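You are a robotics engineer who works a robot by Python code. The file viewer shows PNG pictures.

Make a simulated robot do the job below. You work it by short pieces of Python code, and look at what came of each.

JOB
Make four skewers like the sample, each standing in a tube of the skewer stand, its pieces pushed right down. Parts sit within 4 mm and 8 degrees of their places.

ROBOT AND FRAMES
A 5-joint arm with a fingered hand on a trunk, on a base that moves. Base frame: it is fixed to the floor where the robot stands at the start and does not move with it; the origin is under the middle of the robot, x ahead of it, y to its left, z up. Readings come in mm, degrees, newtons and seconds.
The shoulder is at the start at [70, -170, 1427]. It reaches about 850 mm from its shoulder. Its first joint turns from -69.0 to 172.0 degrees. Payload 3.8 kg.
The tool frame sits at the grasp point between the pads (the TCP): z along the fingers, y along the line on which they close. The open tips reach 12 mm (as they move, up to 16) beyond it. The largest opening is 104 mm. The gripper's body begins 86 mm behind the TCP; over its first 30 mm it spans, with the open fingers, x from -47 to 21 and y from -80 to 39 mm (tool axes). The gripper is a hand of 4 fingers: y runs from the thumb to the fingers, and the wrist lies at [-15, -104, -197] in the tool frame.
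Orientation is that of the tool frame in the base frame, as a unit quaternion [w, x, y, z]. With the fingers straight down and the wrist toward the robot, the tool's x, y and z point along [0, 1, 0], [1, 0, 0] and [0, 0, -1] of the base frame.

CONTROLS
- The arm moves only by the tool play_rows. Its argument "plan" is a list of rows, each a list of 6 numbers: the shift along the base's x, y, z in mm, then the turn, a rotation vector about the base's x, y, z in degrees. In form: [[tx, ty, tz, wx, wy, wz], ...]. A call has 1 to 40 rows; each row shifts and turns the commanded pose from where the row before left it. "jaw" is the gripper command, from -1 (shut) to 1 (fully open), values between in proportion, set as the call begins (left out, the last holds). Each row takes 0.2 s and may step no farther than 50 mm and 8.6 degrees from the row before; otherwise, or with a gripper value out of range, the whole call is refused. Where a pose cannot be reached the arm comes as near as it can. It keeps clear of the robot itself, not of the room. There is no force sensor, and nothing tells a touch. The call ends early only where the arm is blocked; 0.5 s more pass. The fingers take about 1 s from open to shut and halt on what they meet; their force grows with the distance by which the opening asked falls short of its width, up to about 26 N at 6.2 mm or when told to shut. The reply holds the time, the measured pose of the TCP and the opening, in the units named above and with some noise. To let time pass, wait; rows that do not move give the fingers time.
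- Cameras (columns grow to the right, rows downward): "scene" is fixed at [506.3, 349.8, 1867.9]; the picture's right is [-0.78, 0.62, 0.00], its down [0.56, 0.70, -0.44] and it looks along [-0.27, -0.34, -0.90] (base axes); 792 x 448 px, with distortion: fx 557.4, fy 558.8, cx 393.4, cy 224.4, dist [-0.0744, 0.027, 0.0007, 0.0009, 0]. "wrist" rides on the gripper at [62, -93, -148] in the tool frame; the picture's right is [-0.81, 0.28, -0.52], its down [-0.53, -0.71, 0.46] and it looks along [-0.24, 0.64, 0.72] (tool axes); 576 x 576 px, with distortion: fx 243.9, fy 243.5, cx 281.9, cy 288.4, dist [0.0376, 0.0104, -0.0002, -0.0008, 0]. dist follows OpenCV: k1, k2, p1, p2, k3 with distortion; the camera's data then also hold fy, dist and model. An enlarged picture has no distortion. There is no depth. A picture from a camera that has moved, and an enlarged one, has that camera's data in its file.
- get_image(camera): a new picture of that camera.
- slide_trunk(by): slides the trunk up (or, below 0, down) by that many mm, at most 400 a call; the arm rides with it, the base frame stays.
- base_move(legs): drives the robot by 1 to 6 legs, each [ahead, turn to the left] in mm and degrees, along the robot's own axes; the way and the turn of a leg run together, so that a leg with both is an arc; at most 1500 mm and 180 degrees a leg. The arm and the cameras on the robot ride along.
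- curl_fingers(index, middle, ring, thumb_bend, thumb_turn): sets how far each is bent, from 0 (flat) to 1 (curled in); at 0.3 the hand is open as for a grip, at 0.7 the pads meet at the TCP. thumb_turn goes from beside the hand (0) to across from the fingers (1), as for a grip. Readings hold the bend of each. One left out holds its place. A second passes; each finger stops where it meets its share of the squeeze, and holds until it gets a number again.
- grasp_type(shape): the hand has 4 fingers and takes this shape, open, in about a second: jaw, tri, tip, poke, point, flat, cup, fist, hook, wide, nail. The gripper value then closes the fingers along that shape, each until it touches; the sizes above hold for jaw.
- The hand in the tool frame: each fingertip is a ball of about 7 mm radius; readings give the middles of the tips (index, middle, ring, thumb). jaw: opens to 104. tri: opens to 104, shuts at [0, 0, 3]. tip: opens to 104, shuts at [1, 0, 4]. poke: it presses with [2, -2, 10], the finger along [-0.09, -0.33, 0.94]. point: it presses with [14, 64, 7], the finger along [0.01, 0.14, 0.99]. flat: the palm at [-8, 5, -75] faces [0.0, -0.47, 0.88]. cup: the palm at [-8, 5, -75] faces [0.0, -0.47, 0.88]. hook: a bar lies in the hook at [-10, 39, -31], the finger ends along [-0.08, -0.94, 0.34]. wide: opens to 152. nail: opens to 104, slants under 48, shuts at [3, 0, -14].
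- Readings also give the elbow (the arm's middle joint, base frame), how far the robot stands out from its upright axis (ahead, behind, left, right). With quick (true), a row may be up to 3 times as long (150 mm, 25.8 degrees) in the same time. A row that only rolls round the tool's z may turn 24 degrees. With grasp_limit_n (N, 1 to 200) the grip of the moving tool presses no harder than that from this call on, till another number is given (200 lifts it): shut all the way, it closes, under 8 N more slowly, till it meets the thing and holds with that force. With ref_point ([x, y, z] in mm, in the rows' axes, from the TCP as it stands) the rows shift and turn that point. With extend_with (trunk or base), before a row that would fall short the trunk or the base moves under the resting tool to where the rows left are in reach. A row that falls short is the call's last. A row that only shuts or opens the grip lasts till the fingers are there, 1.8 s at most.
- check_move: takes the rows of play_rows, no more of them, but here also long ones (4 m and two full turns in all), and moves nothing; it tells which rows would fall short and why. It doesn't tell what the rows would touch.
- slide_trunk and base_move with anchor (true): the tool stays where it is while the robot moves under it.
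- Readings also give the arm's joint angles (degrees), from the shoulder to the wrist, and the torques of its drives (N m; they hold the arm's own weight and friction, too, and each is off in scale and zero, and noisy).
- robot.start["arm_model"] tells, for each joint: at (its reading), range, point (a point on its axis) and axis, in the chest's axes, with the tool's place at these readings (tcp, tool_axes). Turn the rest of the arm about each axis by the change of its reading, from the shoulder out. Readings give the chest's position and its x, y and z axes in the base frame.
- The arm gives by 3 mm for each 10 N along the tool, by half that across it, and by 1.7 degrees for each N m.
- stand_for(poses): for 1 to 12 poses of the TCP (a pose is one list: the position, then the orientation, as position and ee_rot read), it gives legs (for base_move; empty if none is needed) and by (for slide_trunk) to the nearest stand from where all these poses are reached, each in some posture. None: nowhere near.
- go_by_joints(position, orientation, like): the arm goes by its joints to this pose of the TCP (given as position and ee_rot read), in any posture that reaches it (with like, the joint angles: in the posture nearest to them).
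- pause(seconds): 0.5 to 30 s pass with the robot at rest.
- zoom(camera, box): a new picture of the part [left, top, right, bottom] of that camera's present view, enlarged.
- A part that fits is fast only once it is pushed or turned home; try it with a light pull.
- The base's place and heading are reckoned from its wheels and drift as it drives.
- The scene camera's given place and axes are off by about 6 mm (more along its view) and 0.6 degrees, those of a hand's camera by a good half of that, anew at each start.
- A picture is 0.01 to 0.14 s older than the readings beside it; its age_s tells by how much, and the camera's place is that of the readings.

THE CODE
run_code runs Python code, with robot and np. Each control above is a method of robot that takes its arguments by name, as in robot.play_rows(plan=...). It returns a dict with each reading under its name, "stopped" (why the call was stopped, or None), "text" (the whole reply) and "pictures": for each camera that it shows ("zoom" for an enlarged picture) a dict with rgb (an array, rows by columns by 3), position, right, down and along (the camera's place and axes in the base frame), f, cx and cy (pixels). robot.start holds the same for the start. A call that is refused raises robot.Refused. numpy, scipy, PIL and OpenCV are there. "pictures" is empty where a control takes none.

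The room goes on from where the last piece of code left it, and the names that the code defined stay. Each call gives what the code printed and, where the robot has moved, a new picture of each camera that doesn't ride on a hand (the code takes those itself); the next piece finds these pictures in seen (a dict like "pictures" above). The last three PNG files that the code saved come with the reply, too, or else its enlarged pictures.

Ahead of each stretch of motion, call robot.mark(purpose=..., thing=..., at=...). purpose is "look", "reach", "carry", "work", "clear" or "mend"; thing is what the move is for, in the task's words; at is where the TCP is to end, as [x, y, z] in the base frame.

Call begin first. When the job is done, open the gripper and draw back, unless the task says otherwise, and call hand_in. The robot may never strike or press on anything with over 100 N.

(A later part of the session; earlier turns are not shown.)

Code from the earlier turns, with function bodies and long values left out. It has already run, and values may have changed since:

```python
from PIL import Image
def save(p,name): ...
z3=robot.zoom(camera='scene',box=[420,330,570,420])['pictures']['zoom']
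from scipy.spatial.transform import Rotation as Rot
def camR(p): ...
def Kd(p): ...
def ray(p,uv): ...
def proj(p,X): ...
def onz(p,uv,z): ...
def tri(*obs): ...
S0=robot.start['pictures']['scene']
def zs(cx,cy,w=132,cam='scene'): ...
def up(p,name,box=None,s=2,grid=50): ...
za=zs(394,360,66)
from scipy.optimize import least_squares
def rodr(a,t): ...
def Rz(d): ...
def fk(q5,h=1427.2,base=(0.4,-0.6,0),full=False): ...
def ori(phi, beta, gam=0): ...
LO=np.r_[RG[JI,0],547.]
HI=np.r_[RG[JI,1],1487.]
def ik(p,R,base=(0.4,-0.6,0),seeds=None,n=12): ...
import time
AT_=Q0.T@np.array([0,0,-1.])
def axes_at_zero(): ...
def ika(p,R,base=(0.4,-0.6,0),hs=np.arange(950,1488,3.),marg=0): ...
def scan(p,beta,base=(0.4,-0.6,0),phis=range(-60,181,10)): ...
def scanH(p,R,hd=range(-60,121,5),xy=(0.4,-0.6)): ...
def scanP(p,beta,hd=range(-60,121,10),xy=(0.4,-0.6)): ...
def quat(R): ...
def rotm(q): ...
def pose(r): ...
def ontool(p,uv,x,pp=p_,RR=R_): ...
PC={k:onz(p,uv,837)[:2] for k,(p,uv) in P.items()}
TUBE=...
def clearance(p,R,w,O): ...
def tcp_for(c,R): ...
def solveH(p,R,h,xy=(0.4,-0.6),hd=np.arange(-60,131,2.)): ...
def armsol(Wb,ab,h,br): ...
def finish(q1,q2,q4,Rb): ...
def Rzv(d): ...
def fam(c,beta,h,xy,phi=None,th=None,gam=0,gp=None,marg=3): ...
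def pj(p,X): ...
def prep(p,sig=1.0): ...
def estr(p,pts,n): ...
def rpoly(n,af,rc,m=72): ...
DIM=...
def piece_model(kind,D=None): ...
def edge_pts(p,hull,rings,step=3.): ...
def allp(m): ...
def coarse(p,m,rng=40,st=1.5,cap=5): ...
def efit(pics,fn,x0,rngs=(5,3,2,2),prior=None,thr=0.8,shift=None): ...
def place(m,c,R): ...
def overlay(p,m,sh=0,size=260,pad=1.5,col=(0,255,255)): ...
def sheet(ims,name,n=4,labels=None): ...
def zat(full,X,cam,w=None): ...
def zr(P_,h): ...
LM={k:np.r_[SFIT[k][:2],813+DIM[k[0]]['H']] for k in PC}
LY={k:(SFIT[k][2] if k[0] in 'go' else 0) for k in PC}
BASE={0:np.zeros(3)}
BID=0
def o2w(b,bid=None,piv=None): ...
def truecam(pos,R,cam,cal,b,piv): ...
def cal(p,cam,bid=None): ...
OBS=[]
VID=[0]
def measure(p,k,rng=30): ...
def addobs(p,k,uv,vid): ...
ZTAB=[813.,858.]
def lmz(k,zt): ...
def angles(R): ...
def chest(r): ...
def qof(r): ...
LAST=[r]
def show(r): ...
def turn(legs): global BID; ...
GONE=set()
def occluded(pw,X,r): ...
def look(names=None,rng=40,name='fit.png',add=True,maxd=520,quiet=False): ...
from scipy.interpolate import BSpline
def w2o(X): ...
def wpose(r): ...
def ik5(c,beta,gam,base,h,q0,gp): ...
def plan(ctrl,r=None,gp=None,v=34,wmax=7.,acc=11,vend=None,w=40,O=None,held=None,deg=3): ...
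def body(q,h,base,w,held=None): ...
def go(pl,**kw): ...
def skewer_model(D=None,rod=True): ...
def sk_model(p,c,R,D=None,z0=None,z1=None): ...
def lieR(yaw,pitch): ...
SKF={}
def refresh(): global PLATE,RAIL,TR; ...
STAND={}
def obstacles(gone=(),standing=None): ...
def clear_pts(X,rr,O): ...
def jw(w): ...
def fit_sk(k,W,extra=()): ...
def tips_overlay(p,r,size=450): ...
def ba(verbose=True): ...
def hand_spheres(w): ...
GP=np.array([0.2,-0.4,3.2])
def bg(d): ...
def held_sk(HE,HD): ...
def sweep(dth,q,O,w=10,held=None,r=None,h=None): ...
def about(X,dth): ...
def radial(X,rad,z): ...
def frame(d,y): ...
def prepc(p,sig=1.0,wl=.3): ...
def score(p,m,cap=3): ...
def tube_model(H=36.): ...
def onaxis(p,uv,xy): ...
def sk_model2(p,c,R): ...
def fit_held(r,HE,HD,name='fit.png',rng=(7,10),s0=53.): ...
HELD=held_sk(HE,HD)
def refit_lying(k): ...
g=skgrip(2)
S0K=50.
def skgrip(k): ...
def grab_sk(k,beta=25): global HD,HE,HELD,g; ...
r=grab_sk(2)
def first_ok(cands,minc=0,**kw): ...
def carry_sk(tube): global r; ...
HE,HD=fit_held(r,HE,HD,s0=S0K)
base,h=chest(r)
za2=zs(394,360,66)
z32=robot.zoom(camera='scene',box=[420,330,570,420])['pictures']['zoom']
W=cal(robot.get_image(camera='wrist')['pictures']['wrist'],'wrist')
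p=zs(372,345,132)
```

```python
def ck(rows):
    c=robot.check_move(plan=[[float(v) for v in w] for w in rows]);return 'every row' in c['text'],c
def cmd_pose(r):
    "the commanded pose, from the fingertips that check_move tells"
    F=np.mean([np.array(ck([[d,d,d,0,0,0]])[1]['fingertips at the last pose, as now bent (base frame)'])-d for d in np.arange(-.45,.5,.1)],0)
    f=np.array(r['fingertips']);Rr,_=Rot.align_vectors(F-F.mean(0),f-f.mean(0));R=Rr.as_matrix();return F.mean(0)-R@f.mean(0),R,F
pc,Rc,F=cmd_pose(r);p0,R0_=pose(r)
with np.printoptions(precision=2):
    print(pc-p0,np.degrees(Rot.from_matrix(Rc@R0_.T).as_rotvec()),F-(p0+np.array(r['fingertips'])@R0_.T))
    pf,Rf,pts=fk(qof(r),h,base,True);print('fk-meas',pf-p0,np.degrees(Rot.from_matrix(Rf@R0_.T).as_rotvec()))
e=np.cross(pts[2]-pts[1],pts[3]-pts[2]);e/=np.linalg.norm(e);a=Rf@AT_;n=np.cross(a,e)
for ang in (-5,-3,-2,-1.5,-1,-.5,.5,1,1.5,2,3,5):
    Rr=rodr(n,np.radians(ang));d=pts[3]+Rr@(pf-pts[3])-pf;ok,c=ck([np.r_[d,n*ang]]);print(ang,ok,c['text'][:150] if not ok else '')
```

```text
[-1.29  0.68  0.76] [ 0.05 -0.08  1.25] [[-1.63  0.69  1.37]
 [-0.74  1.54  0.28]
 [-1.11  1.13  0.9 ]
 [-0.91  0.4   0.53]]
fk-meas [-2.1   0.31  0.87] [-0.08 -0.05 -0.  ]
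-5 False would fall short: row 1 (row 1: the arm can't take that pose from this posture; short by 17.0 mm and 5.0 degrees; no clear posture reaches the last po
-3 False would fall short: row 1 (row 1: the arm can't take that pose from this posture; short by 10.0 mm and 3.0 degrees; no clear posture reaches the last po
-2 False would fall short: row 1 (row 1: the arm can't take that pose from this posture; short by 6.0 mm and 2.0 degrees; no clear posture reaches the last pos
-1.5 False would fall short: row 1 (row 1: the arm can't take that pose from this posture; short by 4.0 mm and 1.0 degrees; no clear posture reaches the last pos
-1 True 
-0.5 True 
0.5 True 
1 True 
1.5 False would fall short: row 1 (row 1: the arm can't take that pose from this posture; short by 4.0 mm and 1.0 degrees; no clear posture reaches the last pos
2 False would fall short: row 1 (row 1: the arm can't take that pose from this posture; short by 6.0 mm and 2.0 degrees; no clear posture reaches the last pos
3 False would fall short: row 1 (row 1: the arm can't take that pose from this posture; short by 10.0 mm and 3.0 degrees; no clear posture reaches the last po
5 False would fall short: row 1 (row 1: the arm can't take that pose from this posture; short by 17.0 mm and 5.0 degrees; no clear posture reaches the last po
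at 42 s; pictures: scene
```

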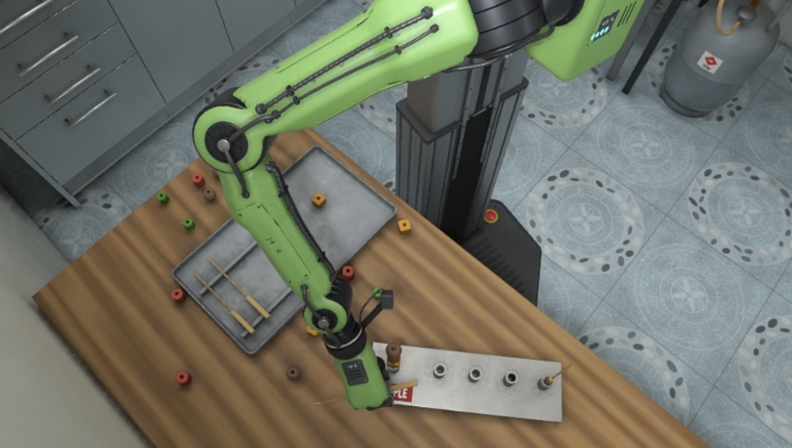

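```python
def ikq(c,beta,gam=0,r=None,gp=None,near=None):
    r=r or LAST[0];gp=GP if gp is None else gp;base,h=chest(r);near=qof(r) if near is None else near
    F=fam(w2o(c),beta,h,base[:2],th=base[2],gam=gam,gp=gp,marg=0)
    q0=min([f[2] for f in F],key=lambda q:np.abs(q-near).sum()) if F else near
    q,e=ik5(w2o(c),beta,gam,base,h,q0,gp);return q,e
def plan(ctrl,r=None,gp=None,v=34,wmax=7.5,acc=10,vend=None,w=40,O=None,held=None,deg=3,joint=False,quiet=False):
    "ctrl: control points (x,y,z in the world, beta[, gam]) of a smooth path of the point gp, or {'q':joints}"
    r=r or LAST[0];gp=GP if gp is None else gp;base,h=chest(r);p0,R0_=pose(r);_,b0,g0=angles(R0_)
    def mk(C):
        k=min(deg,len(C)-1);return BSpline(np.r_[np.zeros(k),np.linspace(0,1,len(C)-k+1),np.ones(k)],np.array(C),k)
    def f0(q):
        P_,Q=fk(q,h,base);return np.r_[P_-p0,Rot.from_matrix(Q@R0_.T).as_rotvec()*300]
    q0=least_squares(f0,qof(r)).x;ps,Rs=fk(q0,h,base);ts=np.linspace(0,1,81);err=0
    if joint:
        C=[q0]
        for c in ctrl:
            if isinstance(c,dict):C.append(c['q']);continue
            q,e=ikq(c[:3],c[3],c[4] if len(c)>4 else 0,r,gp,C[-1]);C.append(q)
            if c is ctrl[-1] or e>15:err=max(err,e)
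        S=mk(C);Q=S(ts);qat=S
    else:
        _,b0,g0=angles(Rs);S=mk([np.r_[ps+Rs@gp,b0,g0]]+[np.r_[w2o(c[:3]),c[3],c[4] if len(c)>4 else 0] for c in ctrl]);q=q0;Q=[]
        for t in ts:
            s=S(t);q,e=ik5(s[:3],s[3],s[4],base,h,q,gp);err=max(err,e);Q.append(q)
        Q=np.array(Q);qat=lambda t:np.array([np.interp(t,ts,Q[:,j]) for j in range(5)])
    PR_=[fk(q,h,base) for q in Q]
    ds=[max(np.linalg.norm(PR_[i+1][0]-PR_[i][0]),np.degrees(Rot.from_matrix(PR_[i+1][1]@PR_[i][1].T).magnitude())*v/wmax,np.abs(Q[i+1]-Q[i]).max()*v/9.)+1e-6 for i in range(80)]
    sl=np.r_[0,np.cumsum(ds)];L=sl[-1];ae=vend or acc
    for n in range(1,41):
        sp=np.minimum(np.minimum(acc*(np.arange(n)+.7),ae*(np.arange(n)[::-1]+.7)),v)
        if sp.sum()>=L:break
    rows=[];pa,Ra=ps,Rs
    for t in np.interp(np.cumsum(sp)/sp.sum()*L,sl,ts):
        pb,Rb=fk(qat(t),h,base);rows.append([float(x) for x in np.r_[pb-pa,np.degrees(Rot.from_matrix(Rb@Ra.T).as_rotvec())]]);pa,Ra=pb,Rb
    for i in range(3):rows[0][i]+=float((ps-p0)[i])
    marg=min((Q-LO[:5]).min(),(HI[:5]-Q).min());A,t_=o2w(BASE[BID]);cl=None;prof=[]
    if O is not None:
        cl=(1e9,);tb=1e9
        for i in range(81):
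            X,rr,ID=body(Q[i],h,base,w,held);tt,oo=clear_pts(X@A.T+t_,rr,O);tb=min(tb,tt[0]);prof.append(round(float(oo[0])))
            if oo[0]<cl[0]:cl=(round(float(oo[0]),1),oo[1],int(ID[oo[2]]),i)
        cl=cl+(round(float(tb),1),)
    an=np.array(angles(A@Ra));ok,c=ck(rows);rob=0
    if ok:
        _,_,pts=fk(q0,h,base,True);e=np.cross(pts[2]-pts[1],pts[3]-pts[2]);e/=np.linalg.norm(e);nn=np.cross(Rs@AT_,e)
        for s in (-.4,.4):
            Rr=rodr(nn,np.radians(s));rob+=ck([np.r_[pts[3]+Rr@(ps-pts[3])-ps,nn*s]]+rows[:39])[0]
    if not quiet:print('rows',len(rows),'ikerr %.2f'%err,'jmarg %.0f'%marg,'end q',Q[-1],'ang',an,'clear',cl,prof[::8],'robust',rob,'|',c['text'].split('\n')[0][:130])
    return dict(rows=rows,p=pa,R=Ra,ok=err<.3 and marg>1 and ok,cl=cl,q=Q[-1],rob=rob,prof=prof,Q=Q)
class Short(Exception):pass
def go(pl,**kw):
    assert pl['ok'];r=show(robot.play_rows(plan=pl['rows'],**kw));p,R=pose(r)
    with np.printoptions(precision=2):print('   miss',p-pl['p'],np.degrees(Rot.from_matrix(R@pl['R'].T).as_rotvec()))
    if np.linalg.norm(p-pl['p'])>6 or r['stopped']: print(r['text']);raise Short()
    return r
P_,R_=wpose(r);HE,HD=np.array([46.,-3,25]),np.array([-.906,.04,-.422]);HD/=np.linalg.norm(HD);HELD=held_sk(HE,HD);gpk=HE+HD*S0K;c0=P_+R_@gpk
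th=P_+R_@np.array([4,-35,-60.]);aw=np.r_[th[:2]-TUBE[0],0];aw/=np.linalg.norm(aw);print(c0,th,aw)
b_,g_=bg(HD);T=np.r_[TUBE[3],ZTAB[1]]
q0=qof(r);q1=ikq(c0+aw*22+[0,0,25],17,gp=gpk);print(q1)
qe,_=ikq(T+[0,0,85],b_,gp=gpk);qh,_=ikq(T+[20,-35,200],b_,gp=gpk);qm,e=ikq([370,190,1085],-35,gp=gpk);print(qe,qh,qm,e)
for q in (qm,):print(fk(q,h,base)[0])
```

```text
[418.6 223.  887.5] [415.2 185.6 949.4] [ 1.  -0.1  0. ]
(array([-52.3,  70.1,  88.8,   7.4,  89.9]), np.float64(9.562243801128033e-06))
[-33.6  13.  109.1  -5.  -62.7] [-51.6  76.  111.5  32.6 -34.5] [-64.1 100.1 150.6 -99.3  96.1] 6.1613764285607574e-06
[ 370.9  188.6 1088.6]
at 42 s; pictures: none, as the robot has not moved
```

```python
def optpath(qs,qe,O,w,held=None,n=2,need=30,ramp=150,init=None,r=None,pre=(),post=()):
    "middle control postures that keep clear of things"
    r=r or LAST[0];base,h=chest(r);A,t_=o2w(BASE[BID]);ts=np.linspace(0,1,33)
    def cl(q):
        X,rr,ID=body(q,h,base,w,held);a,b=clear_pts(X@A.T+t_,rr,O);return min(a[0],b[0])
    cs,ce=cl(qs),cl(qe);a=pre[-1] if pre else qs;b=post[0] if post else qe
    x0=np.array([a+(b-a)*(i+1)/(n+1) for i in range(n)]) if init is None else np.array(init)
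    def f(x):
        C=np.vstack([qs,*pre,x.reshape(-1,5),*post,qe]);k=min(3,len(C)-1);Q=BSpline(np.r_[np.zeros(k),np.linspace(0,1,len(C)-k+1),np.ones(k)],C,k)(ts)
        nd=np.minimum(need,np.minimum(cs+ramp*ts,ce+ramp*(1-ts)))
        return np.r_[[max(0,d-cl(q))*3 for d,q in zip(nd,Q)],(np.diff(C,axis=0)*[1,1,1,.6,.4]).ravel()*.15,np.maximum(0,min(3,qs[1],qe[1])-Q[:,1])*2,np.maximum(0,-59-Q[:,0])*2,np.maximum(0,Q[:,2]-138)*2]
    s=least_squares(f,x0.ravel(),max_nfev=25,diff_step=1e-3);return [{'q':q} for q in s.x.reshape(-1,5)]
O=obstacles();qe,_=ikq(T+[0,0,S0K+10],b_,g_,gp=gpk);qa,_=ikq(T+[0,0,S0K+45],b_,g_,gp=gpk)
t0=time.time()
mid=optpath(q0,qe,O,10,HELD,n=3,init=[[-56,100,100,20,75],[-54,95,115,30,10],[-48,55,118,15,-40]],pre=[q1[0]],post=[qa],ramp=120);print(time.time()-t0,mid)
pl=plan([{'q':q1[0]}]+mid+[{'q':qa},{'q':qe}],gp=gpk,O=O,w=10,held=HELD,joint=True,wmax=8,vend=6)
for q in pl['Q'][::8]: a,b=fk(q,h,base);print(q,a,np.array(angles(b)))
```

```text
16.400654315948486 [{'q': array([-46.6,  72.3,  96.9,   7.1,  54.5])}, {'q': array([-37.9,  56.7, 104.6,  10.9,  16.5])}, {'q': array([-34.8,  36.1, 109.2,   6.1, -21.8])}]
rows 24 ikerr 0.00 jmarg 16 end q [-31.9  11.4 102.1   1.8 -62.3] ang [133.5 -64.9  -5.4] clear (4.0, 'stack0', 5, 0, 55.9) [4, 23, 26, 39, 37, 34, 38, 52, 45, 37, 9] robust 2 | every row is in reach
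[-48.   59.9  94.1  -7.4  90.2] [422.9 219.5 891.2] [60.  17.1 -0.2]
[-50.2  68.2  91.6   4.2  82.8] [433.1 232.5 916.7] [78.  13.7 -3.4]
[-48.3  69.9  94.2   7.5  66.2] [417.  261.8 936.2] [95.7  5.2 -9.6]
[-44.9  67.5  98.1   8.2  48.1] [390.6 291.8 952.6] [108.6  -5.5 -15.8]
[-41.6  62.5 101.3   9.1  31.8] [361.3 315.4 966. ] [116.  -15.7 -21.6]
[-38.8  55.8 104.1   9.5  16.4] [333.3 332.8 975.7] [118.8 -25.7 -26.6]
[-36.9  48.1 106.3   8.5   0.9] [309.5 343.4 979.5] [118.9 -35.7 -29.7]
[-35.6  39.1 108.    6.2 -15.8] [288.5 347.1 975.6] [118.1 -45.7 -29.9]
[-34.9  28.6 109.2   2.3 -34.8] [266.  344.4 963.6] [119.9 -55.6 -24.8]
[-34.   18.1 108.3  -0.6 -52.8] [243.2 339.2 943.5] [127.7 -62.8 -13.2]
[-31.9  11.4 102.1   1.8 -62.3] [229.6 336.6 910.5] [133.2 -64.9  -5.4]
at 42 s; pictures: scene
```

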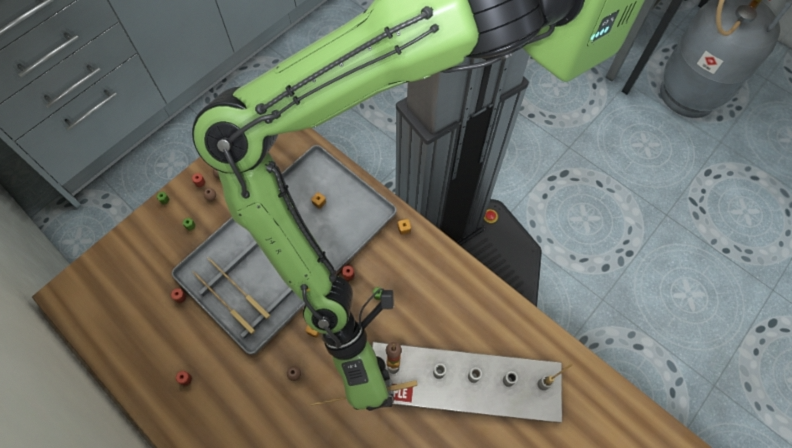

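```python
A,t_=o2w(BASE[BID])
for q in pl['Q'][:50:4]:
    X,rr,ID=body(q,h,base,10,HELD);a,b=clear_pts(X@A.T+t_,rr,O);print(round(b[0]),b[1],ID[b[2]],end=' | ')
robot.mark(purpose='mend',thing='skewer',at=[float(v) for v in pl['p']])
r=go(pl);print(r['fingertips'])
W,o=look(['t3','t2'],rng=30,name='look.png');ba(False);refresh();print(BASE[BID],TUBE[3])
HE,HD=fit_held(r,HE,HD,s0=S0K);print(HE,bg(HD))
pw=prep(cal(zs(*proj(W,T+[0,0,12]),110,'wrist'),'wrist'));up(pw,'w.png',s=1.2)
```

```text
4 stack0 5 | 18 stack0 5 | 23 stack0 5 | 24 stack0 5 | 26 stack0 5 | 32 stack0 5 | 39 rod0 5 | 40 rod0 15 | 37 rod0 15 | 35 rod0 15 | 34 rod0 15 | 35 rod0 15 | 38 rod0 15 | t 47.2 stop None tcp [228.3 338.  909.7] ang [132.8 -64.9  -5.6] w 7.1 q [-31.8  10.9 102.2   1.7 -62.7] chest [-48.7 -20.5  85.5] 1425.3 tq [-0.5, 1.44, 5.67, 0.88, 0.14]
   miss [-1.33  1.37 -0.8 ] [ 0.05  0.06 -0.19]
[[0.5, 9.2, 3.4], [-7.8, -4.0, -58.5], [-25.1, -5.5, -66.0], [0.9, -8.8, 1.9]]
t3 [-9.   2.9  0.2] 0.25 0.82 2.7 True
t2 [-9.6  1.9  0.2] 0.25 0.76 2.4 True
[-1.   0.1  0.4] [229.4 340. ]
held [ 2.4 -1.   0.6 -2.2  0.  -0.6 -2.6  4.2] 0.24 [np.float64(0.23), np.float64(0.92)] end [228.4 340.6 858.6] tilt [-0.4  0.5] side view differs by 0.7 mm
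[45.  -4.5 24.2] (-64.96890637396496, -7.19663907825448)
at 47 s; pictures: scene, look.png, fit.png, w.png
```

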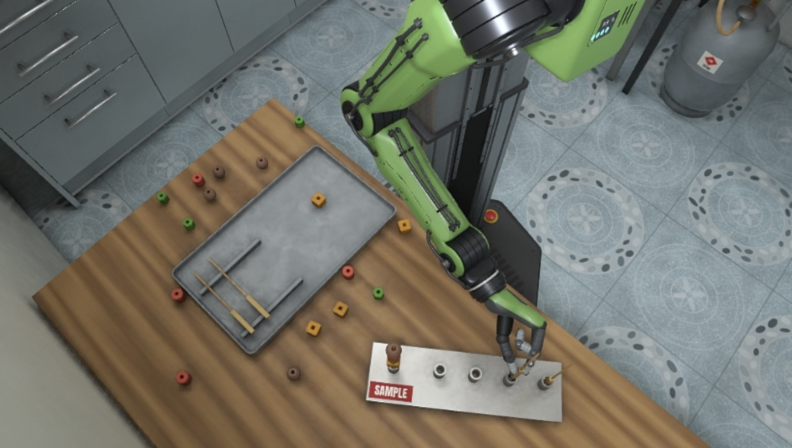

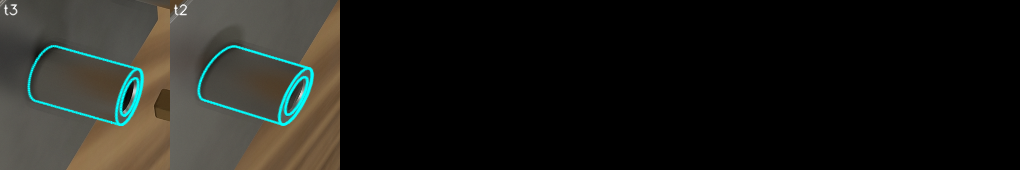

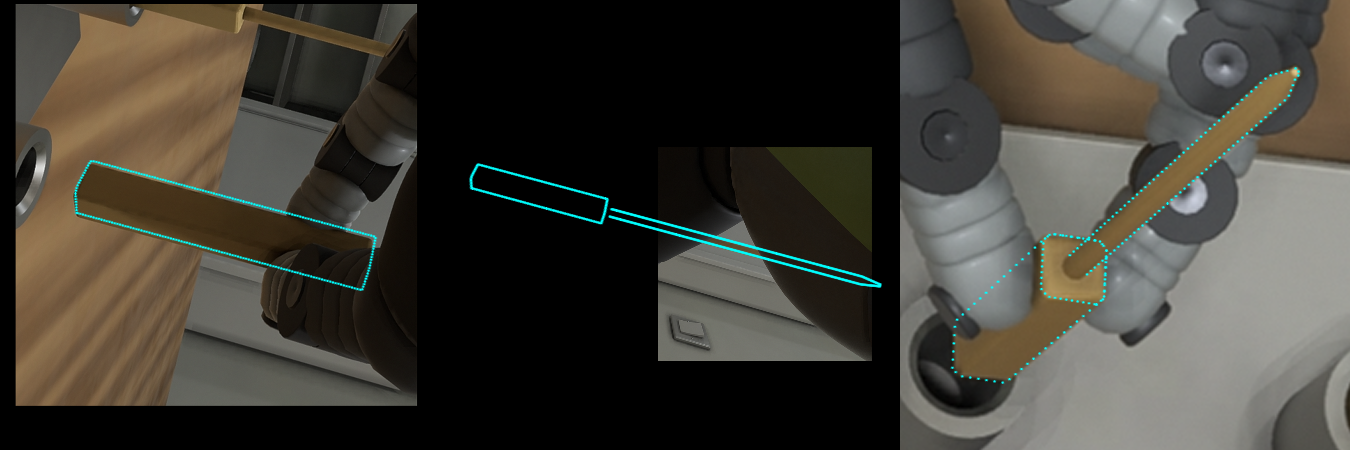

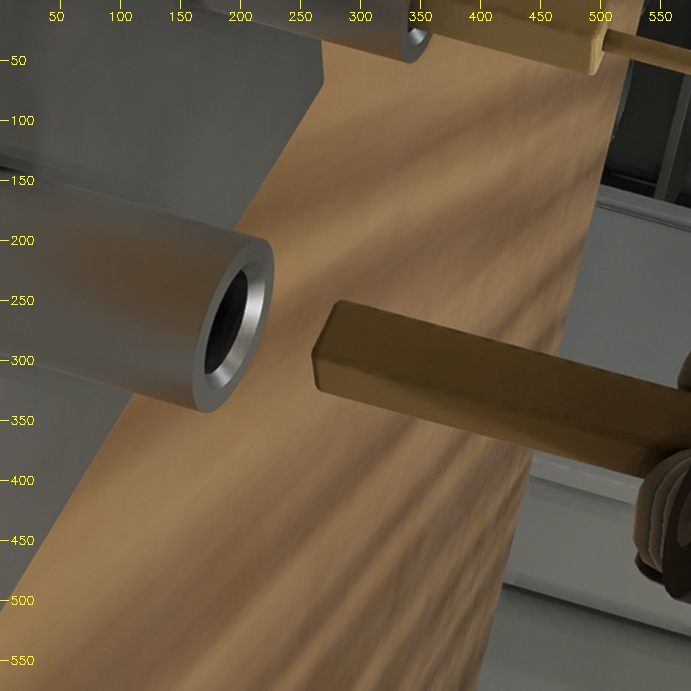

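```python
def insert_sk(tube):
    global r
    b_,g_=bg(HD);T=np.r_[TUBE[tube],ZTAB[1]]
    pl=plan([np.r_[T+[0,0,5],b_,g_],np.r_[T+[0,0,1],b_,g_],np.r_[T+[0,0,-12],b_,g_],np.r_[T+[0,0,-33.5],b_,g_]],gp=HE,O=obstacles(),w=10,v=7,acc=2.5,vend=2.5)
    robot.mark(purpose='carry',thing='skewer',at=[float(v) for v in pl['p']])
    r=go(pl);P_,R_=wpose(r);print('end',P_+R_@HE,r['fingertips'])
    W=cal(robot.get_image(camera='wrist')['pictures']['wrist'],'wrist')
    pw=prep(cal(zs(*proj(W,T+[0,0,12]),130,'wrist'),'wrist'));ps=prep(cal(zs(*proj(S0,T+[0,0,60]),132),'scene'))
    m=sk_model2(ps,np.r_[T[:2],814.4],Rz(135))
    sheet([pw['rgb'],overlay(ps,m,size=576,pad=1.5)],'fit.png',2)
insert_sk(3)
```

```text
rows 9 ikerr 0.00 jmarg 32 end q [-28.    8.9  90.   10.5 -63.7] ang [130.6 -65.   -7.2] clear (8.0, 'tube3', 3, 80, 44.0) [31, 31, 32, 32, 32, 32, 32, 32, 27, 19, 8] robust 2 | every row is in reach
t 49.3 stop None tcp [229.3 336.6 867.3] ang [130.4 -64.9  -7.1] w 7.1 q [-28.4   8.9  90.9   9.9 -63.9] chest [-48.9 -20.6  85.5] 1425.3 tq [-0.04, 1.12, 5.23, 0.88, 0.13]
   miss [-0.32 -0.34  1.8 ] [-0.06 -0.01  0.13]
end [229.1 339.6 816.1] [[0.5, 9.2, 3.4], [-7.8, -4.0, -58.5], [-25.1, -5.5, -66.0], [0.9, -8.8, 1.9]]
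at 49 s; pictures: scene, fit.png
```

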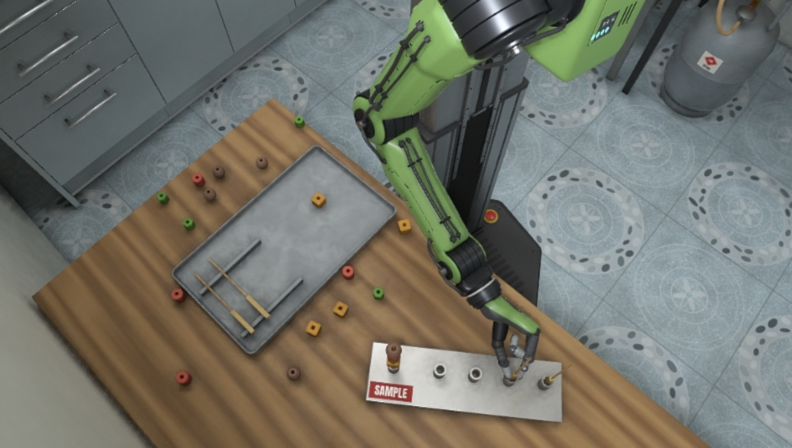

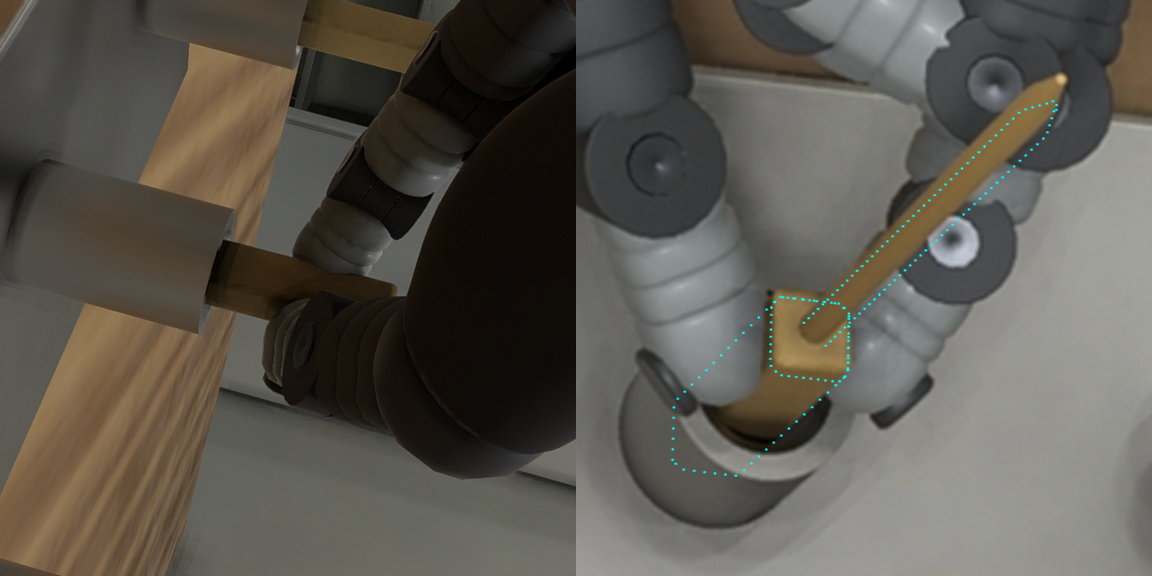

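```python
def release_and_next_sk(tube,k):
    global r,g,W
    robot.mark(purpose='clear',thing='skewer',at=[float(v) for v in w2o(radial([*TUBE[tube],0],390,925))])
    r=show(robot.play_rows(plan=[[0,0,0,0,0,0]],jaw=jw(26)));STAND[tube]=0
    base,h=chest(r);refit_lying(k);g=skgrip(k);F=fam(w2o(g),25,h,base[:2],phi=SKF[k][3]+91-BASE[BID][2]);print(F);dth=F[0][1]-base[2]
    P_,R_=wpose(r);c0=P_+R_@GP;ph=angles(R_)[0];lean=Rz(ph+90)@np.array([1.,0,0]);b0=angles(R_)[1];C=[]
    for da,rad in ((-10,385),(-14,385),(-6,380)):
        e=radial(about(c0,da),rad,930);C.append([np.r_[c0+lean*22+[0,0,14],b0,0],np.r_[c0+lean*42+[8,-18,40],-60,0],np.r_[e,-42,0]])
    pl=first_ok(C,O=obstacles(),w=26,wmax=8.,acc=9,minc=3);sw=sweep(dth,pl['q'],obstacles(),w=26);print('sweep',sw);assert sw[0]>25
    r=go(pl);robot.mark(purpose='reach',thing='skewer',at=[float(v) for v in w2o(g)])
    r=turn([[0,round(dth+.2,1)]]);W,o=look(rng=60,name=None,quiet=True);ba(False);refresh();print(BASE[BID]);refit_lying(k);g=skgrip(k)
    qe,e=ikq(g+[0,0,35],25);qa,e=ikq(g+[0,5,60],22,near=qe);O=obstacles()
    pl=plan([{'q':qa},{'q':qe}],O=O,w=22,joint=True,wmax=8.2)
    if pl['cl'][0]<20 or not pl['ok']: pl=plan(optpath(qof(r),qe,O,22,n=1,post=[qa])+[{'q':qa},{'q':qe}],O=O,w=22,joint=True,wmax=8.2)
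    assert pl['cl'][0]>18 and pl['rob']==2
    r=go(pl,jaw=jw(22));W,o=look(rng=25,name=None,quiet=True);ba(False);refresh();cal(W,'wrist');refit_lying(k);sheet(fit_sk(k,W),'fit.png',3)
release_and_next_sk(3,3)
```

```text
t 50.8 stop None tcp [229.2 336.5 867.2] ang [130.3 -65.1  -7.1] w 27.5 q [-28.4   8.9  90.9   9.9 -64. ] chest [-48.9 -20.6  85.5] 1425.3 tq [-0.44, 1.71, 5.46, 0.85, 0.16]
[(np.float64(10.08), np.float64(56.72), array([-36.2,  46.5,  70.2,   3.3,  95.8]))]
rows 9 ikerr 0.00 jmarg 18 end q [-48.3  26.3 123.1 -20.2 -34.8] ang [134.6 -42.   -0. ] clear (5.9, 'hdl3', 3, 0, 45.4) [6, 7, 12, 18, 23, 27, 34, 41, 51, 63, 77] robust 2 | every row is in reach
sweep (70.2, 'stack0', 3, -13)
t 53.1 stop None tcp [236.5 235.2 932.6] ang [134.1 -42.2   0.2] w 27.6 q [-48.2  25.8 123.3 -20.5 -35.3] chest [-48.9 -20.7  85.5] 1425.3 tq [-3.34, 3.81, 5.35, 0.7, 0.21]
   miss [ 1.07 -0.8   0.09] [ 0.04 -0.21 -0.16]
t 54.7 stop None tcp [323.3  72.1 931.4] ang [106.3 -42.1   0.1] w 27.6 q [-48.3  26.2 123.2 -20.3 -35. ] chest [-49.1 -21.3  57.6] 1425.3 tq [-2.78, 2.66, 5.59, 0.65, 0.12]
[-0.6  0.8  0.2]
rows 18 ikerr 0.00 jmarg 18 end q [-42.8  54.1  73.7   9.7  97.3] ang [20.8 25.  -0. ] clear (22.8, 'rail', 3, 36, 39.3) [92, 63, 36, 29, 25, 24, 29, 26, 28, 29, 27] robust 2 | every row is in reach
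t 58.8 stop None tcp [522.9 -87.9 863.1] ang [20.6 25.   0. ] w 21.7 q [-42.8  54.2  73.8   9.7  97.5] chest [-48.7 -20.7  57.6] 1425.3 tq [-0.8, 9.25, 1.16, 0.36, 0.15]
   miss [1.86 0.63 1.92] [-0.03  0.01  0.04]
3 [511.3 -34.2 823.6 -80.5  -0.3] 0.24484750210046013 [np.float64(1.0), np.float64(0.91), np.float64(0.17), np.float64(0.42)]
at 59 s; pictures: scene, fit.png
```

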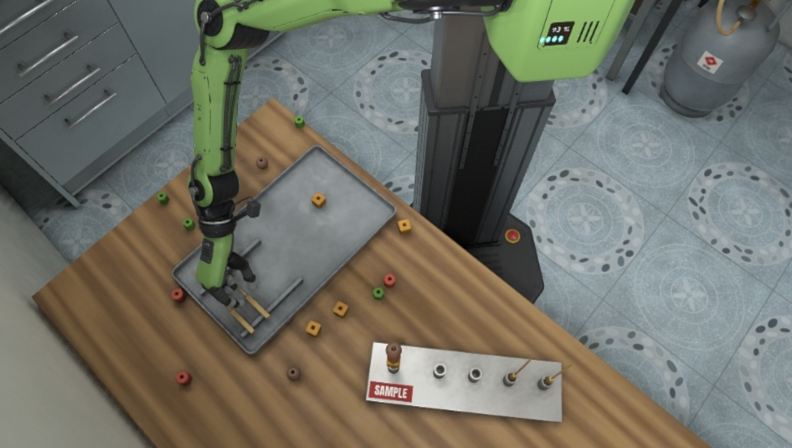

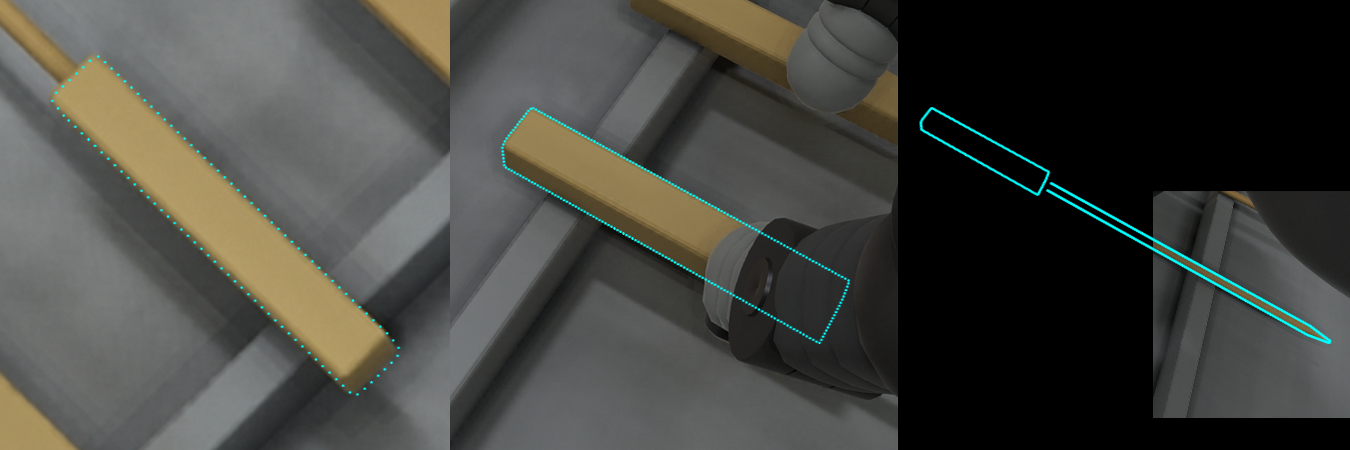

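```python
print([(o['vid'],o['bid'],o['k']) for o in OBS if o['vid']>=VID[0]-2])
p=prep(cal(zs(368,290,132),'scene'));up(p,'z.png',s=1.5)
def check_all(names=None,name='all.png'):
    ims=[];lab=[];out={}
    for k in (names or [k for k in PC if k not in GONE]):
        p=prep(cal(zs(*proj(S0,LM[k]-[0,0,10]),132),'scene'));uv,e,ok,sc,im,x=measure(p,k,12);d=onz(p,uv,LM[k][2])-LM[k];out[k]=(round(float(np.linalg.norm(d)),1),float(ok),round(sc,1));ims.append(im);lab.append(k)
    sheet(ims,name,6,lab);print(out)
check_all()
X,rr,ID=body(pl['Q'][0],h,base,22);print(onz(S0,(389,279),825),LM['r3'])
```

```text
[(12, 4, 't3'), (12, 4, 't2'), (13, 5, 'r3'), (13, 5, 'g3'), (13, 5, 'o2'), (13, 5, 'b4'), (13, 5, 't1'), (13, 5, 't2'), (13, 5, 't3'), (13, 5, 't4'), (14, 5, 'o2'), (14, 5, 'b4')]
{'g1': (0.2, 1.0, np.float64(4.7)), 'g2': (0.1, 1.0, np.float64(4.7)), 'r1': (2.2, 0.38, np.float64(1.2)), 'b1': (7.5, 0.33, np.float64(1.1)), 'b2': (4.7, 0.25, np.float64(1.0)), 'b3': (0.1, 1.0, np.float64(3.4)), 'r2': (0.0, 1.0, np.float64(4.2)), 'r3': (5.6, 0.18, np.float64(0.5)), 'g3': (0.2, 1.0, np.float64(4.8)), 'o1': (0.2, 0.99, np.float64(4.2)), 'o2': (0.1, 1.0, np.float64(4.2)), 'o3': (0.0, 1.0, np.float64(5.0)), 'o4': (0.1, 0.98, np.float64(4.4)), 'g4': (0.1, 1.0, np.float64(5.0)), 'r4': (0.2, 1.0, np.float64(4.3)), 'b4': (0.2, 0.93, np.float64(2.6))}
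[280.9  48.7 825. ] [334.4 -15.8 825.5]
at 59 s; pictures: z.png, all.png
```

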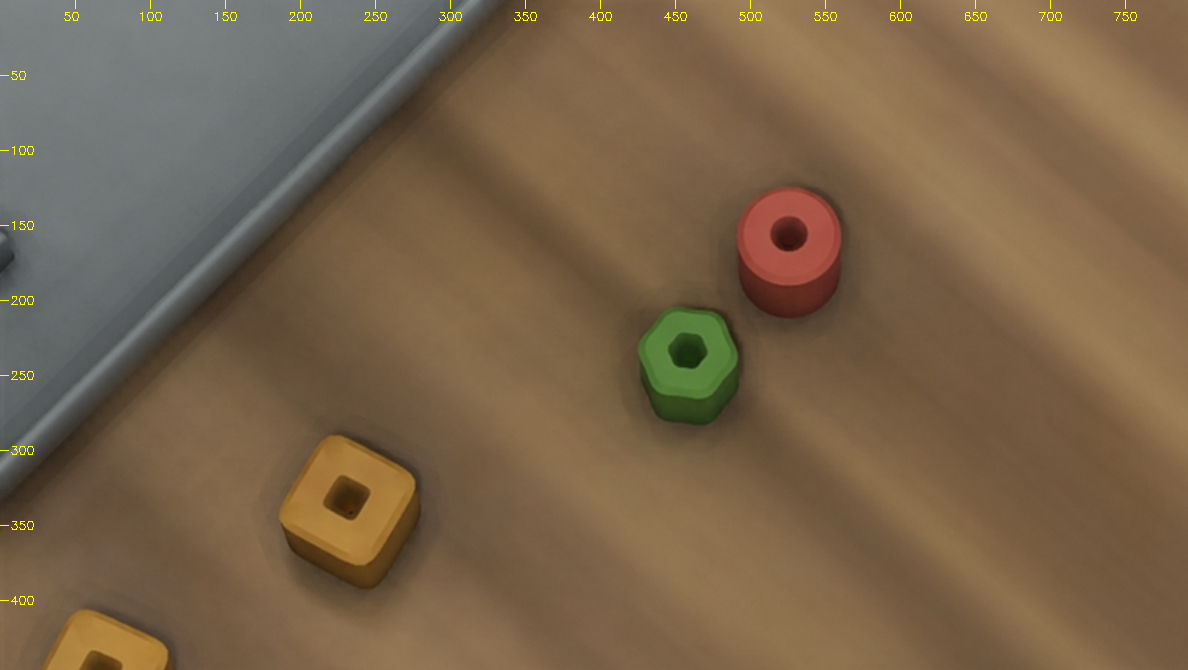

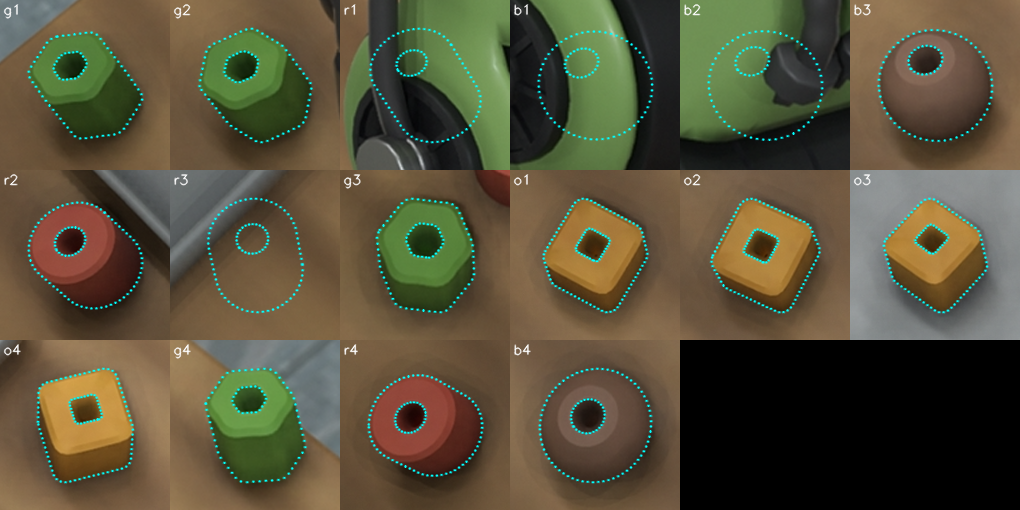

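```python
A,t_=o2w(BASE[BID]);base,h=chest(r)
mid=[q for q in np.linspace([-48.3,26.2,123.2,-20.3,-35.],[-42.8,54.2,73.8,9.7,97.5],30)]
print('closest to old r3',min(clear_pts(body(q,h,base,24)[0]@A.T+t_,body(q,h,base,24)[1],[('r3',LM['r3'][:2],LM['r3'][:2],11.3,826)])[1][0] for q in mid))
def register(new,old,uvpic,uv):
    GONE.add(old);LM[new]=onz(uvpic,uv,ZTAB[0]+DIM[new[0]]['H']);LY[new]=LY[old]
    p=prep(cal(zs(*proj(S0,LM[new]-[0,0,10]),132),'scene'));uv,e,ok,sc,im,x=measure(p,new,12);LM[new]=onz(p,uv,LM[new][2]);addobs(p,new,uv,0);PC[new]=LM[new][:2].copy();print(new,LM[new],e,ok)
register('r5','r3',p,(526,156))
r=grab_sk(3)
```

```text
closest to old r3 26.02379162894226
r5 [280.   49.1 825.5] 0.23652521987193825 1.0
rows 5 ikerr 0.00 jmarg 23 end q [-36.6  46.7  69.4   4.7  95.7] ang [11.7 25.  -0. ] clear (3.1, 'sk4', 0, 80, 14.9) [29, 26, 23, 20, 18, 15, 13, 10, 8, 6, 3] robust 2 | every row is in reach
t 60.2 stop None tcp [520.6 -86.1 825.1] ang [11.6 25.4 -0. ] w 21.7 q [-36.4  46.4  69.3   4.9  95.5] chest [-48.7 -20.8  57.6] 1425.3 tq [-1.06, 9.12, 1.35, 0.37, 0.09]
   miss [-1.3   0.78 -1.3 ] [0.36 0.05 0.04]
off [-0.7  1.3 -1.4]
t 61.7 stop None tcp [520.7 -86.5 824.9] ang [11.6 25.4 -0. ] w 5.1 q [-36.4  46.3  69.2   5.   95.4] chest [-48.8 -20.8  57.6] 1425.3 tq [-1.27, 9.16, 1.75, 0.29, 0.13]
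[[2.3, 9.8, 3.7], [-8.5, -3.2, -52.0], [-25.6, -6.8, -59.6], [0.0, -8.9, 2.6]]
[45.1  1.8 22.8] (-64.54784099031875, 5.063807751142473)
at 62 s; pictures: scene, fit.png
```

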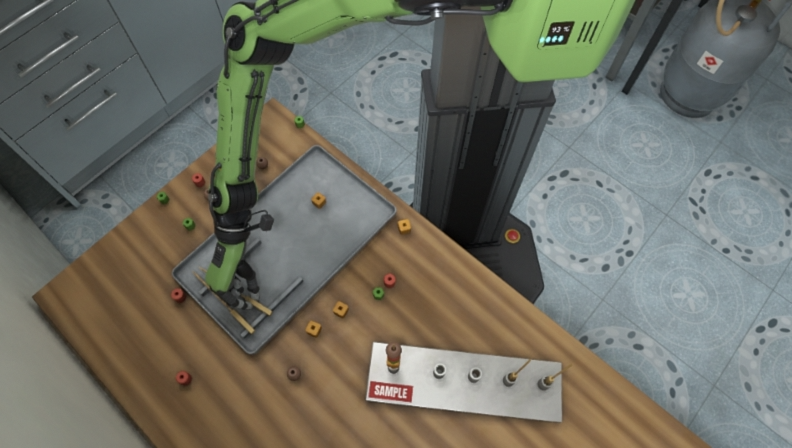

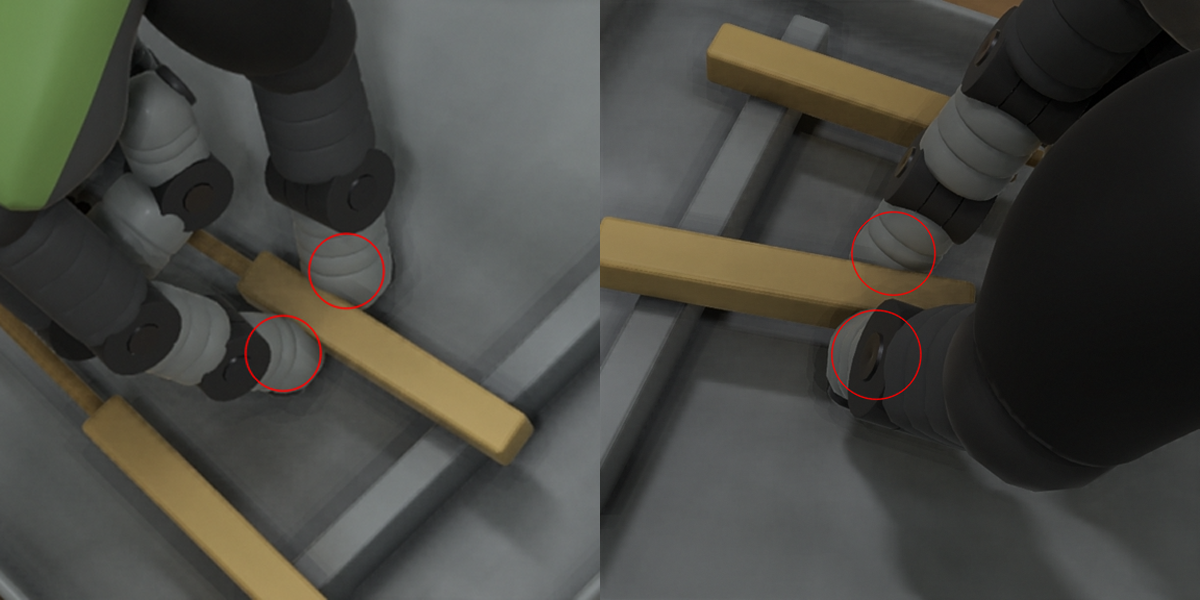

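```python
def carry_sk(tube):
    global r,HE,HD,HELD
    r=LAST[0];base,h=chest(r);P_,R_=wpose(r);gpk=HE+HD*S0K;c0=P_+R_@gpk;b0=angles(R_)[1];b_=bg(HD)[0]
    f=np.array(r['fingertips']);yv=f[0]-f[3];yv/=np.linalg.norm(yv);HD=HD-yv*(HD@yv);HD/=np.linalg.norm(HD);HE=gpk-HD*S0K;HELD=held_sk(HE,HD)
    F=fam(w2o([*TUBE[tube],866]),b_,h,base[:2],phi=136-BASE[BID][2]);print(F);dth=F[0][1]-base[2];O=obstacles()
    q1,_=ikq(c0+[0,0,28],b0,gp=gpk)
    for extra,rad in ((3,385),(0,378),(6,380)):
        qe,e=ikq(radial(about([*TUBE[tube],0],-dth-extra),rad,940),b_,gp=gpk,near=np.array([-45,20,110,5,-60]))
        sw=sweep(dth,qe,O,held=HELD);print('sweep',sw,qe)
        if sw[0]>28 and qe[1]>4 and qe[0]>-58:break
    pl=plan([{'q':q1}]+optpath(qof(r),qe,O,10,HELD,n=2,need=45,ramp=220,pre=[q1])+[{'q':qe}],gp=gpk,O=O,w=10,held=HELD,joint=True,wmax=8.2,acc=9)
    assert pl['rob']==2 and min(pl['prof'][16:])>20 and sw[0]>28
    robot.mark(purpose='carry',thing='skewer',at=[float(v) for v in w2o([*TUBE[tube],866])])
    r=go(pl);r=turn([[0,round(dth+.3,1)]]);print(r['fingertips'])
    look(['t%d'%k for k in (1,2,3,4) if k not in STAND],rng=60,name='look.png');ba(False);refresh();print(BASE[BID])
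carry_sk(2)
HE,HD=fit_held(r,HE,HD,s0=S0K);print(HE,bg(HD))
```

```text
[(np.float64(135.84), np.float64(82.33), array([-32.2,  14.8,  92.4,  10. , -60.7]))]
sweep (66.6, 'stack0', 3, 11) [-49.   21.4 112.5   7.9 -59.3]
rows 27 ikerr 0.00 jmarg 17 end q [-49.   21.4 112.5   7.9 -59.3] ang [119.2 -64.5  -0. ] clear (0.4, 'rail', 30, 0, 13.5) [0, 22, 62, 91, 104, 66, 51, 47, 46, 61, 69] robust 0 | would fall short: row 16, 22 (row 16: the arm can't take that pose from this posture; short by 11.0 mm and 4.0 degrees; another po
Traceback (most recent call last):
  File "code56", line 16, in <module>
    carry_sk(2)
    ~~~~~~~~^^^
  File "code56", line 12, in carry_sk
    assert pl['rob']==2 and min(pl['prof'][16:])>20 and sw[0]>28
           ^^^^^^^^^^^^^^^^^^^^^^^^^^^^^^^^^^^^^^^^^^^^^^^^^^^^^
AssertionError
at 62 s; pictures: scene
```

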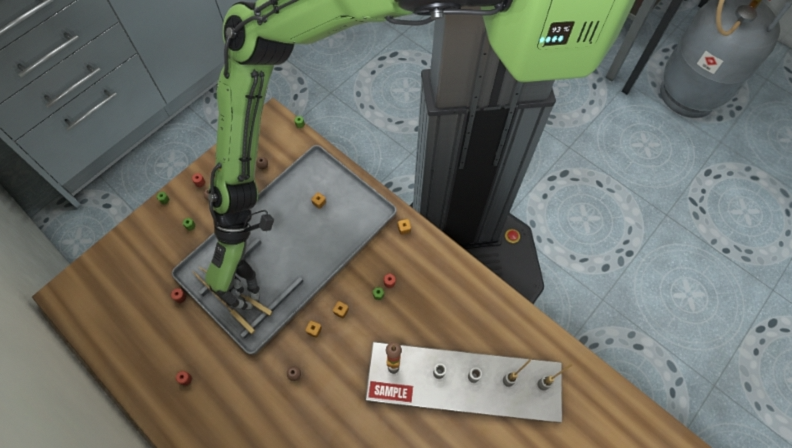

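```python
base,h=chest(r);O=obstacles();P_,R_=wpose(r);gpk=HE+HD*S0K;c0=P_+R_@gpk
q1,_=ikq(c0+[0,0,28],25.4,gp=gpk);qe=np.array([-49.,21.4,112.5,7.9,-59.3]);mid=optpath(qof(r),qe,O,10,HELD,n=2,need=45,ramp=220,pre=[q1]);print(q1,mid)
pl=plan([{'q':q1}]+mid+[{'q':qe}],gp=gpk,O=O,w=10,held=HELD,joint=True,wmax=8.2,acc=9)
def rowposes(rows,r):
    p,R=pose(r);o=[]
    for w in rows: p=p+w[:3];R=Rot.from_rotvec(np.radians(w[3:])).as_matrix()@R;o.append((p,R))
    return o
def qfit(p,R,q):
    def f0(q):
        P_,Q=fk(q,h,base);return np.r_[P_-p,Rot.from_matrix(Q@R.T).as_rotvec()*300]
    s=least_squares(f0,q);return s.x,np.sqrt(2*s.cost)
def band(rows,q):
    pf,Rf,pts=fk(q,h,base,True);e=np.cross(pts[2]-pts[1],pts[3]-pts[2]);e/=np.linalg.norm(e);n=np.cross(Rf@AT_,e);o=''
    for ang in np.arange(-2,2.1,.25):
        d=pts[3]+rodr(n,np.radians(ang))@(pf-pts[3])-pf;rr=rows+[np.r_[d,n*ang]];ok,c=ck(rr);fs=c.get('would fall short','')
        import re;bad=[int(x) for x in re.findall(r'\d+',str(fs).split('(')[0])] if not ok else []
        o+='x' if len(rr) in bad else '.'
    return o
q=qof(r);print('start',band([],q))
for i,(p,R) in enumerate(rowposes(pl['rows'],r)):
    q,e=qfit(p,R,q)
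    if i%3==0 or i in (14,16,20,22):print(i+1,q,round(e,2),np.array(angles(R)),np.array(pl['rows'][i]),band(pl['rows'][:i+1],q))
```

```text
[-41.2  52.1  73.    8.3  97.2] [{'q': array([-37.4,  89.1, 110.8,  46.8,  -6.9])}, {'q': array([-43.6,  54.1, 107.5,  26.1, -60.6])}]
rows 29 ikerr 0.00 jmarg 17 end q [-49.   21.4 112.5   7.9 -59.3] ang [119.2 -64.6  -0. ] clear (0.4, 'rail', 30, 0, 13.5) [0, 22, 67, 109, 99, 73, 58, 51, 46, 50, 70] robust 0 | would fall short: row 16, 25 (row 16: the arm can't take that pose from this posture; short by 7.0 mm and 3.0 degrees; another pos
start xx...........xxxx
1 [-37.1  47.3  69.7   5.9  95.3] 0.16 [13.2 25.3 -0.4] [ 1.   1.1  5.6 -0.  -0.4  1.5] xx...........xxxx
4 [-39.   53.3  75.1  10.7  86.3] 0.13 [32.  22.1 -7.4] [ 2.5 17.2 16.8 -0.2 -3.5  7.2] xx...........xxxx
7 [-39.7  59.2  81.3  16.6  70.7] 0.09 [ 56.2  13.4 -16.5] [-1.9 16.7 14.7  0.1 -4.3  6.9] ...........xxxxxx
10 [-39.8  64.2  87.3  21.9  53.6] 0.04 [ 77.    0.8 -23.3] [-5.1 14.9 13.5  0.6 -5.   6.5] ............xxxxx
13 [-39.8  68.1  93.   26.7  35.1] 0.01 [ 94.9 -15.  -27.6] [-7.5 12.8 12.5  1.3 -5.5  5.9] ..........xxxxxxx
15 [-39.8  70.1  96.7  29.5  21.7] 0.04 [105.5 -27.  -29.1] [-8.8 11.2 11.7  1.9 -5.9  5.4] ...........xxxxxx
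16 [-39.8  70.7  98.5  30.8  14.6] 0.05 [110.5 -33.4 -29.3] [-9.3 10.3 11.2  2.2 -6.   5.1] xx...............
17 [-39.9  71.1 100.2  31.8   7.1] 0.06 [115.3 -40.1 -29.1] [-9.6  9.2 10.4  2.5 -6.3  4.7] x................
19 [-40.3  70.3 103.5  33.   -9.4] 0.07 [124.7 -54.6 -26.5] [-9.4  6.   7.1  3.  -6.9  3.3] xx...............
21 [-41.2  66.3 106.2  32.  -27.4] 0.07 [135.6 -68.5 -17.3] [-7.9  0.7 -0.4  2.7 -6.5  0.6] xx.............xx
22 [-42.   62.3 107.2  30.2 -36.4] 0.06 [143.7 -73.9  -7.5] [-7.7 -3.  -6.3  2.1 -5.9 -1.3] xxxx..........xxx
23 [-43.1  56.  108.3  27.  -45.4] 0.06 [153.6 -77.2   6.7] [ -9.7  -8.3 -15.3   1.   -4.7  -3.9] xxx.........xxxxx
25 [-46.   39.  110.2  17.8 -56.9] 0.07 [145.8 -74.9  12.5] [-18.2 -13.6 -25.2  -1.7   1.7  -6.7] xxxxx.......xxxxx
28 [-48.8  22.7 112.3   8.6 -59.4] 0.1 [120.9 -65.6   0.8] [-10.9  -3.8  -8.1  -0.6   2.4  -2.8] xxxxxx......xxxxx
at 62 s; pictures: scene
```

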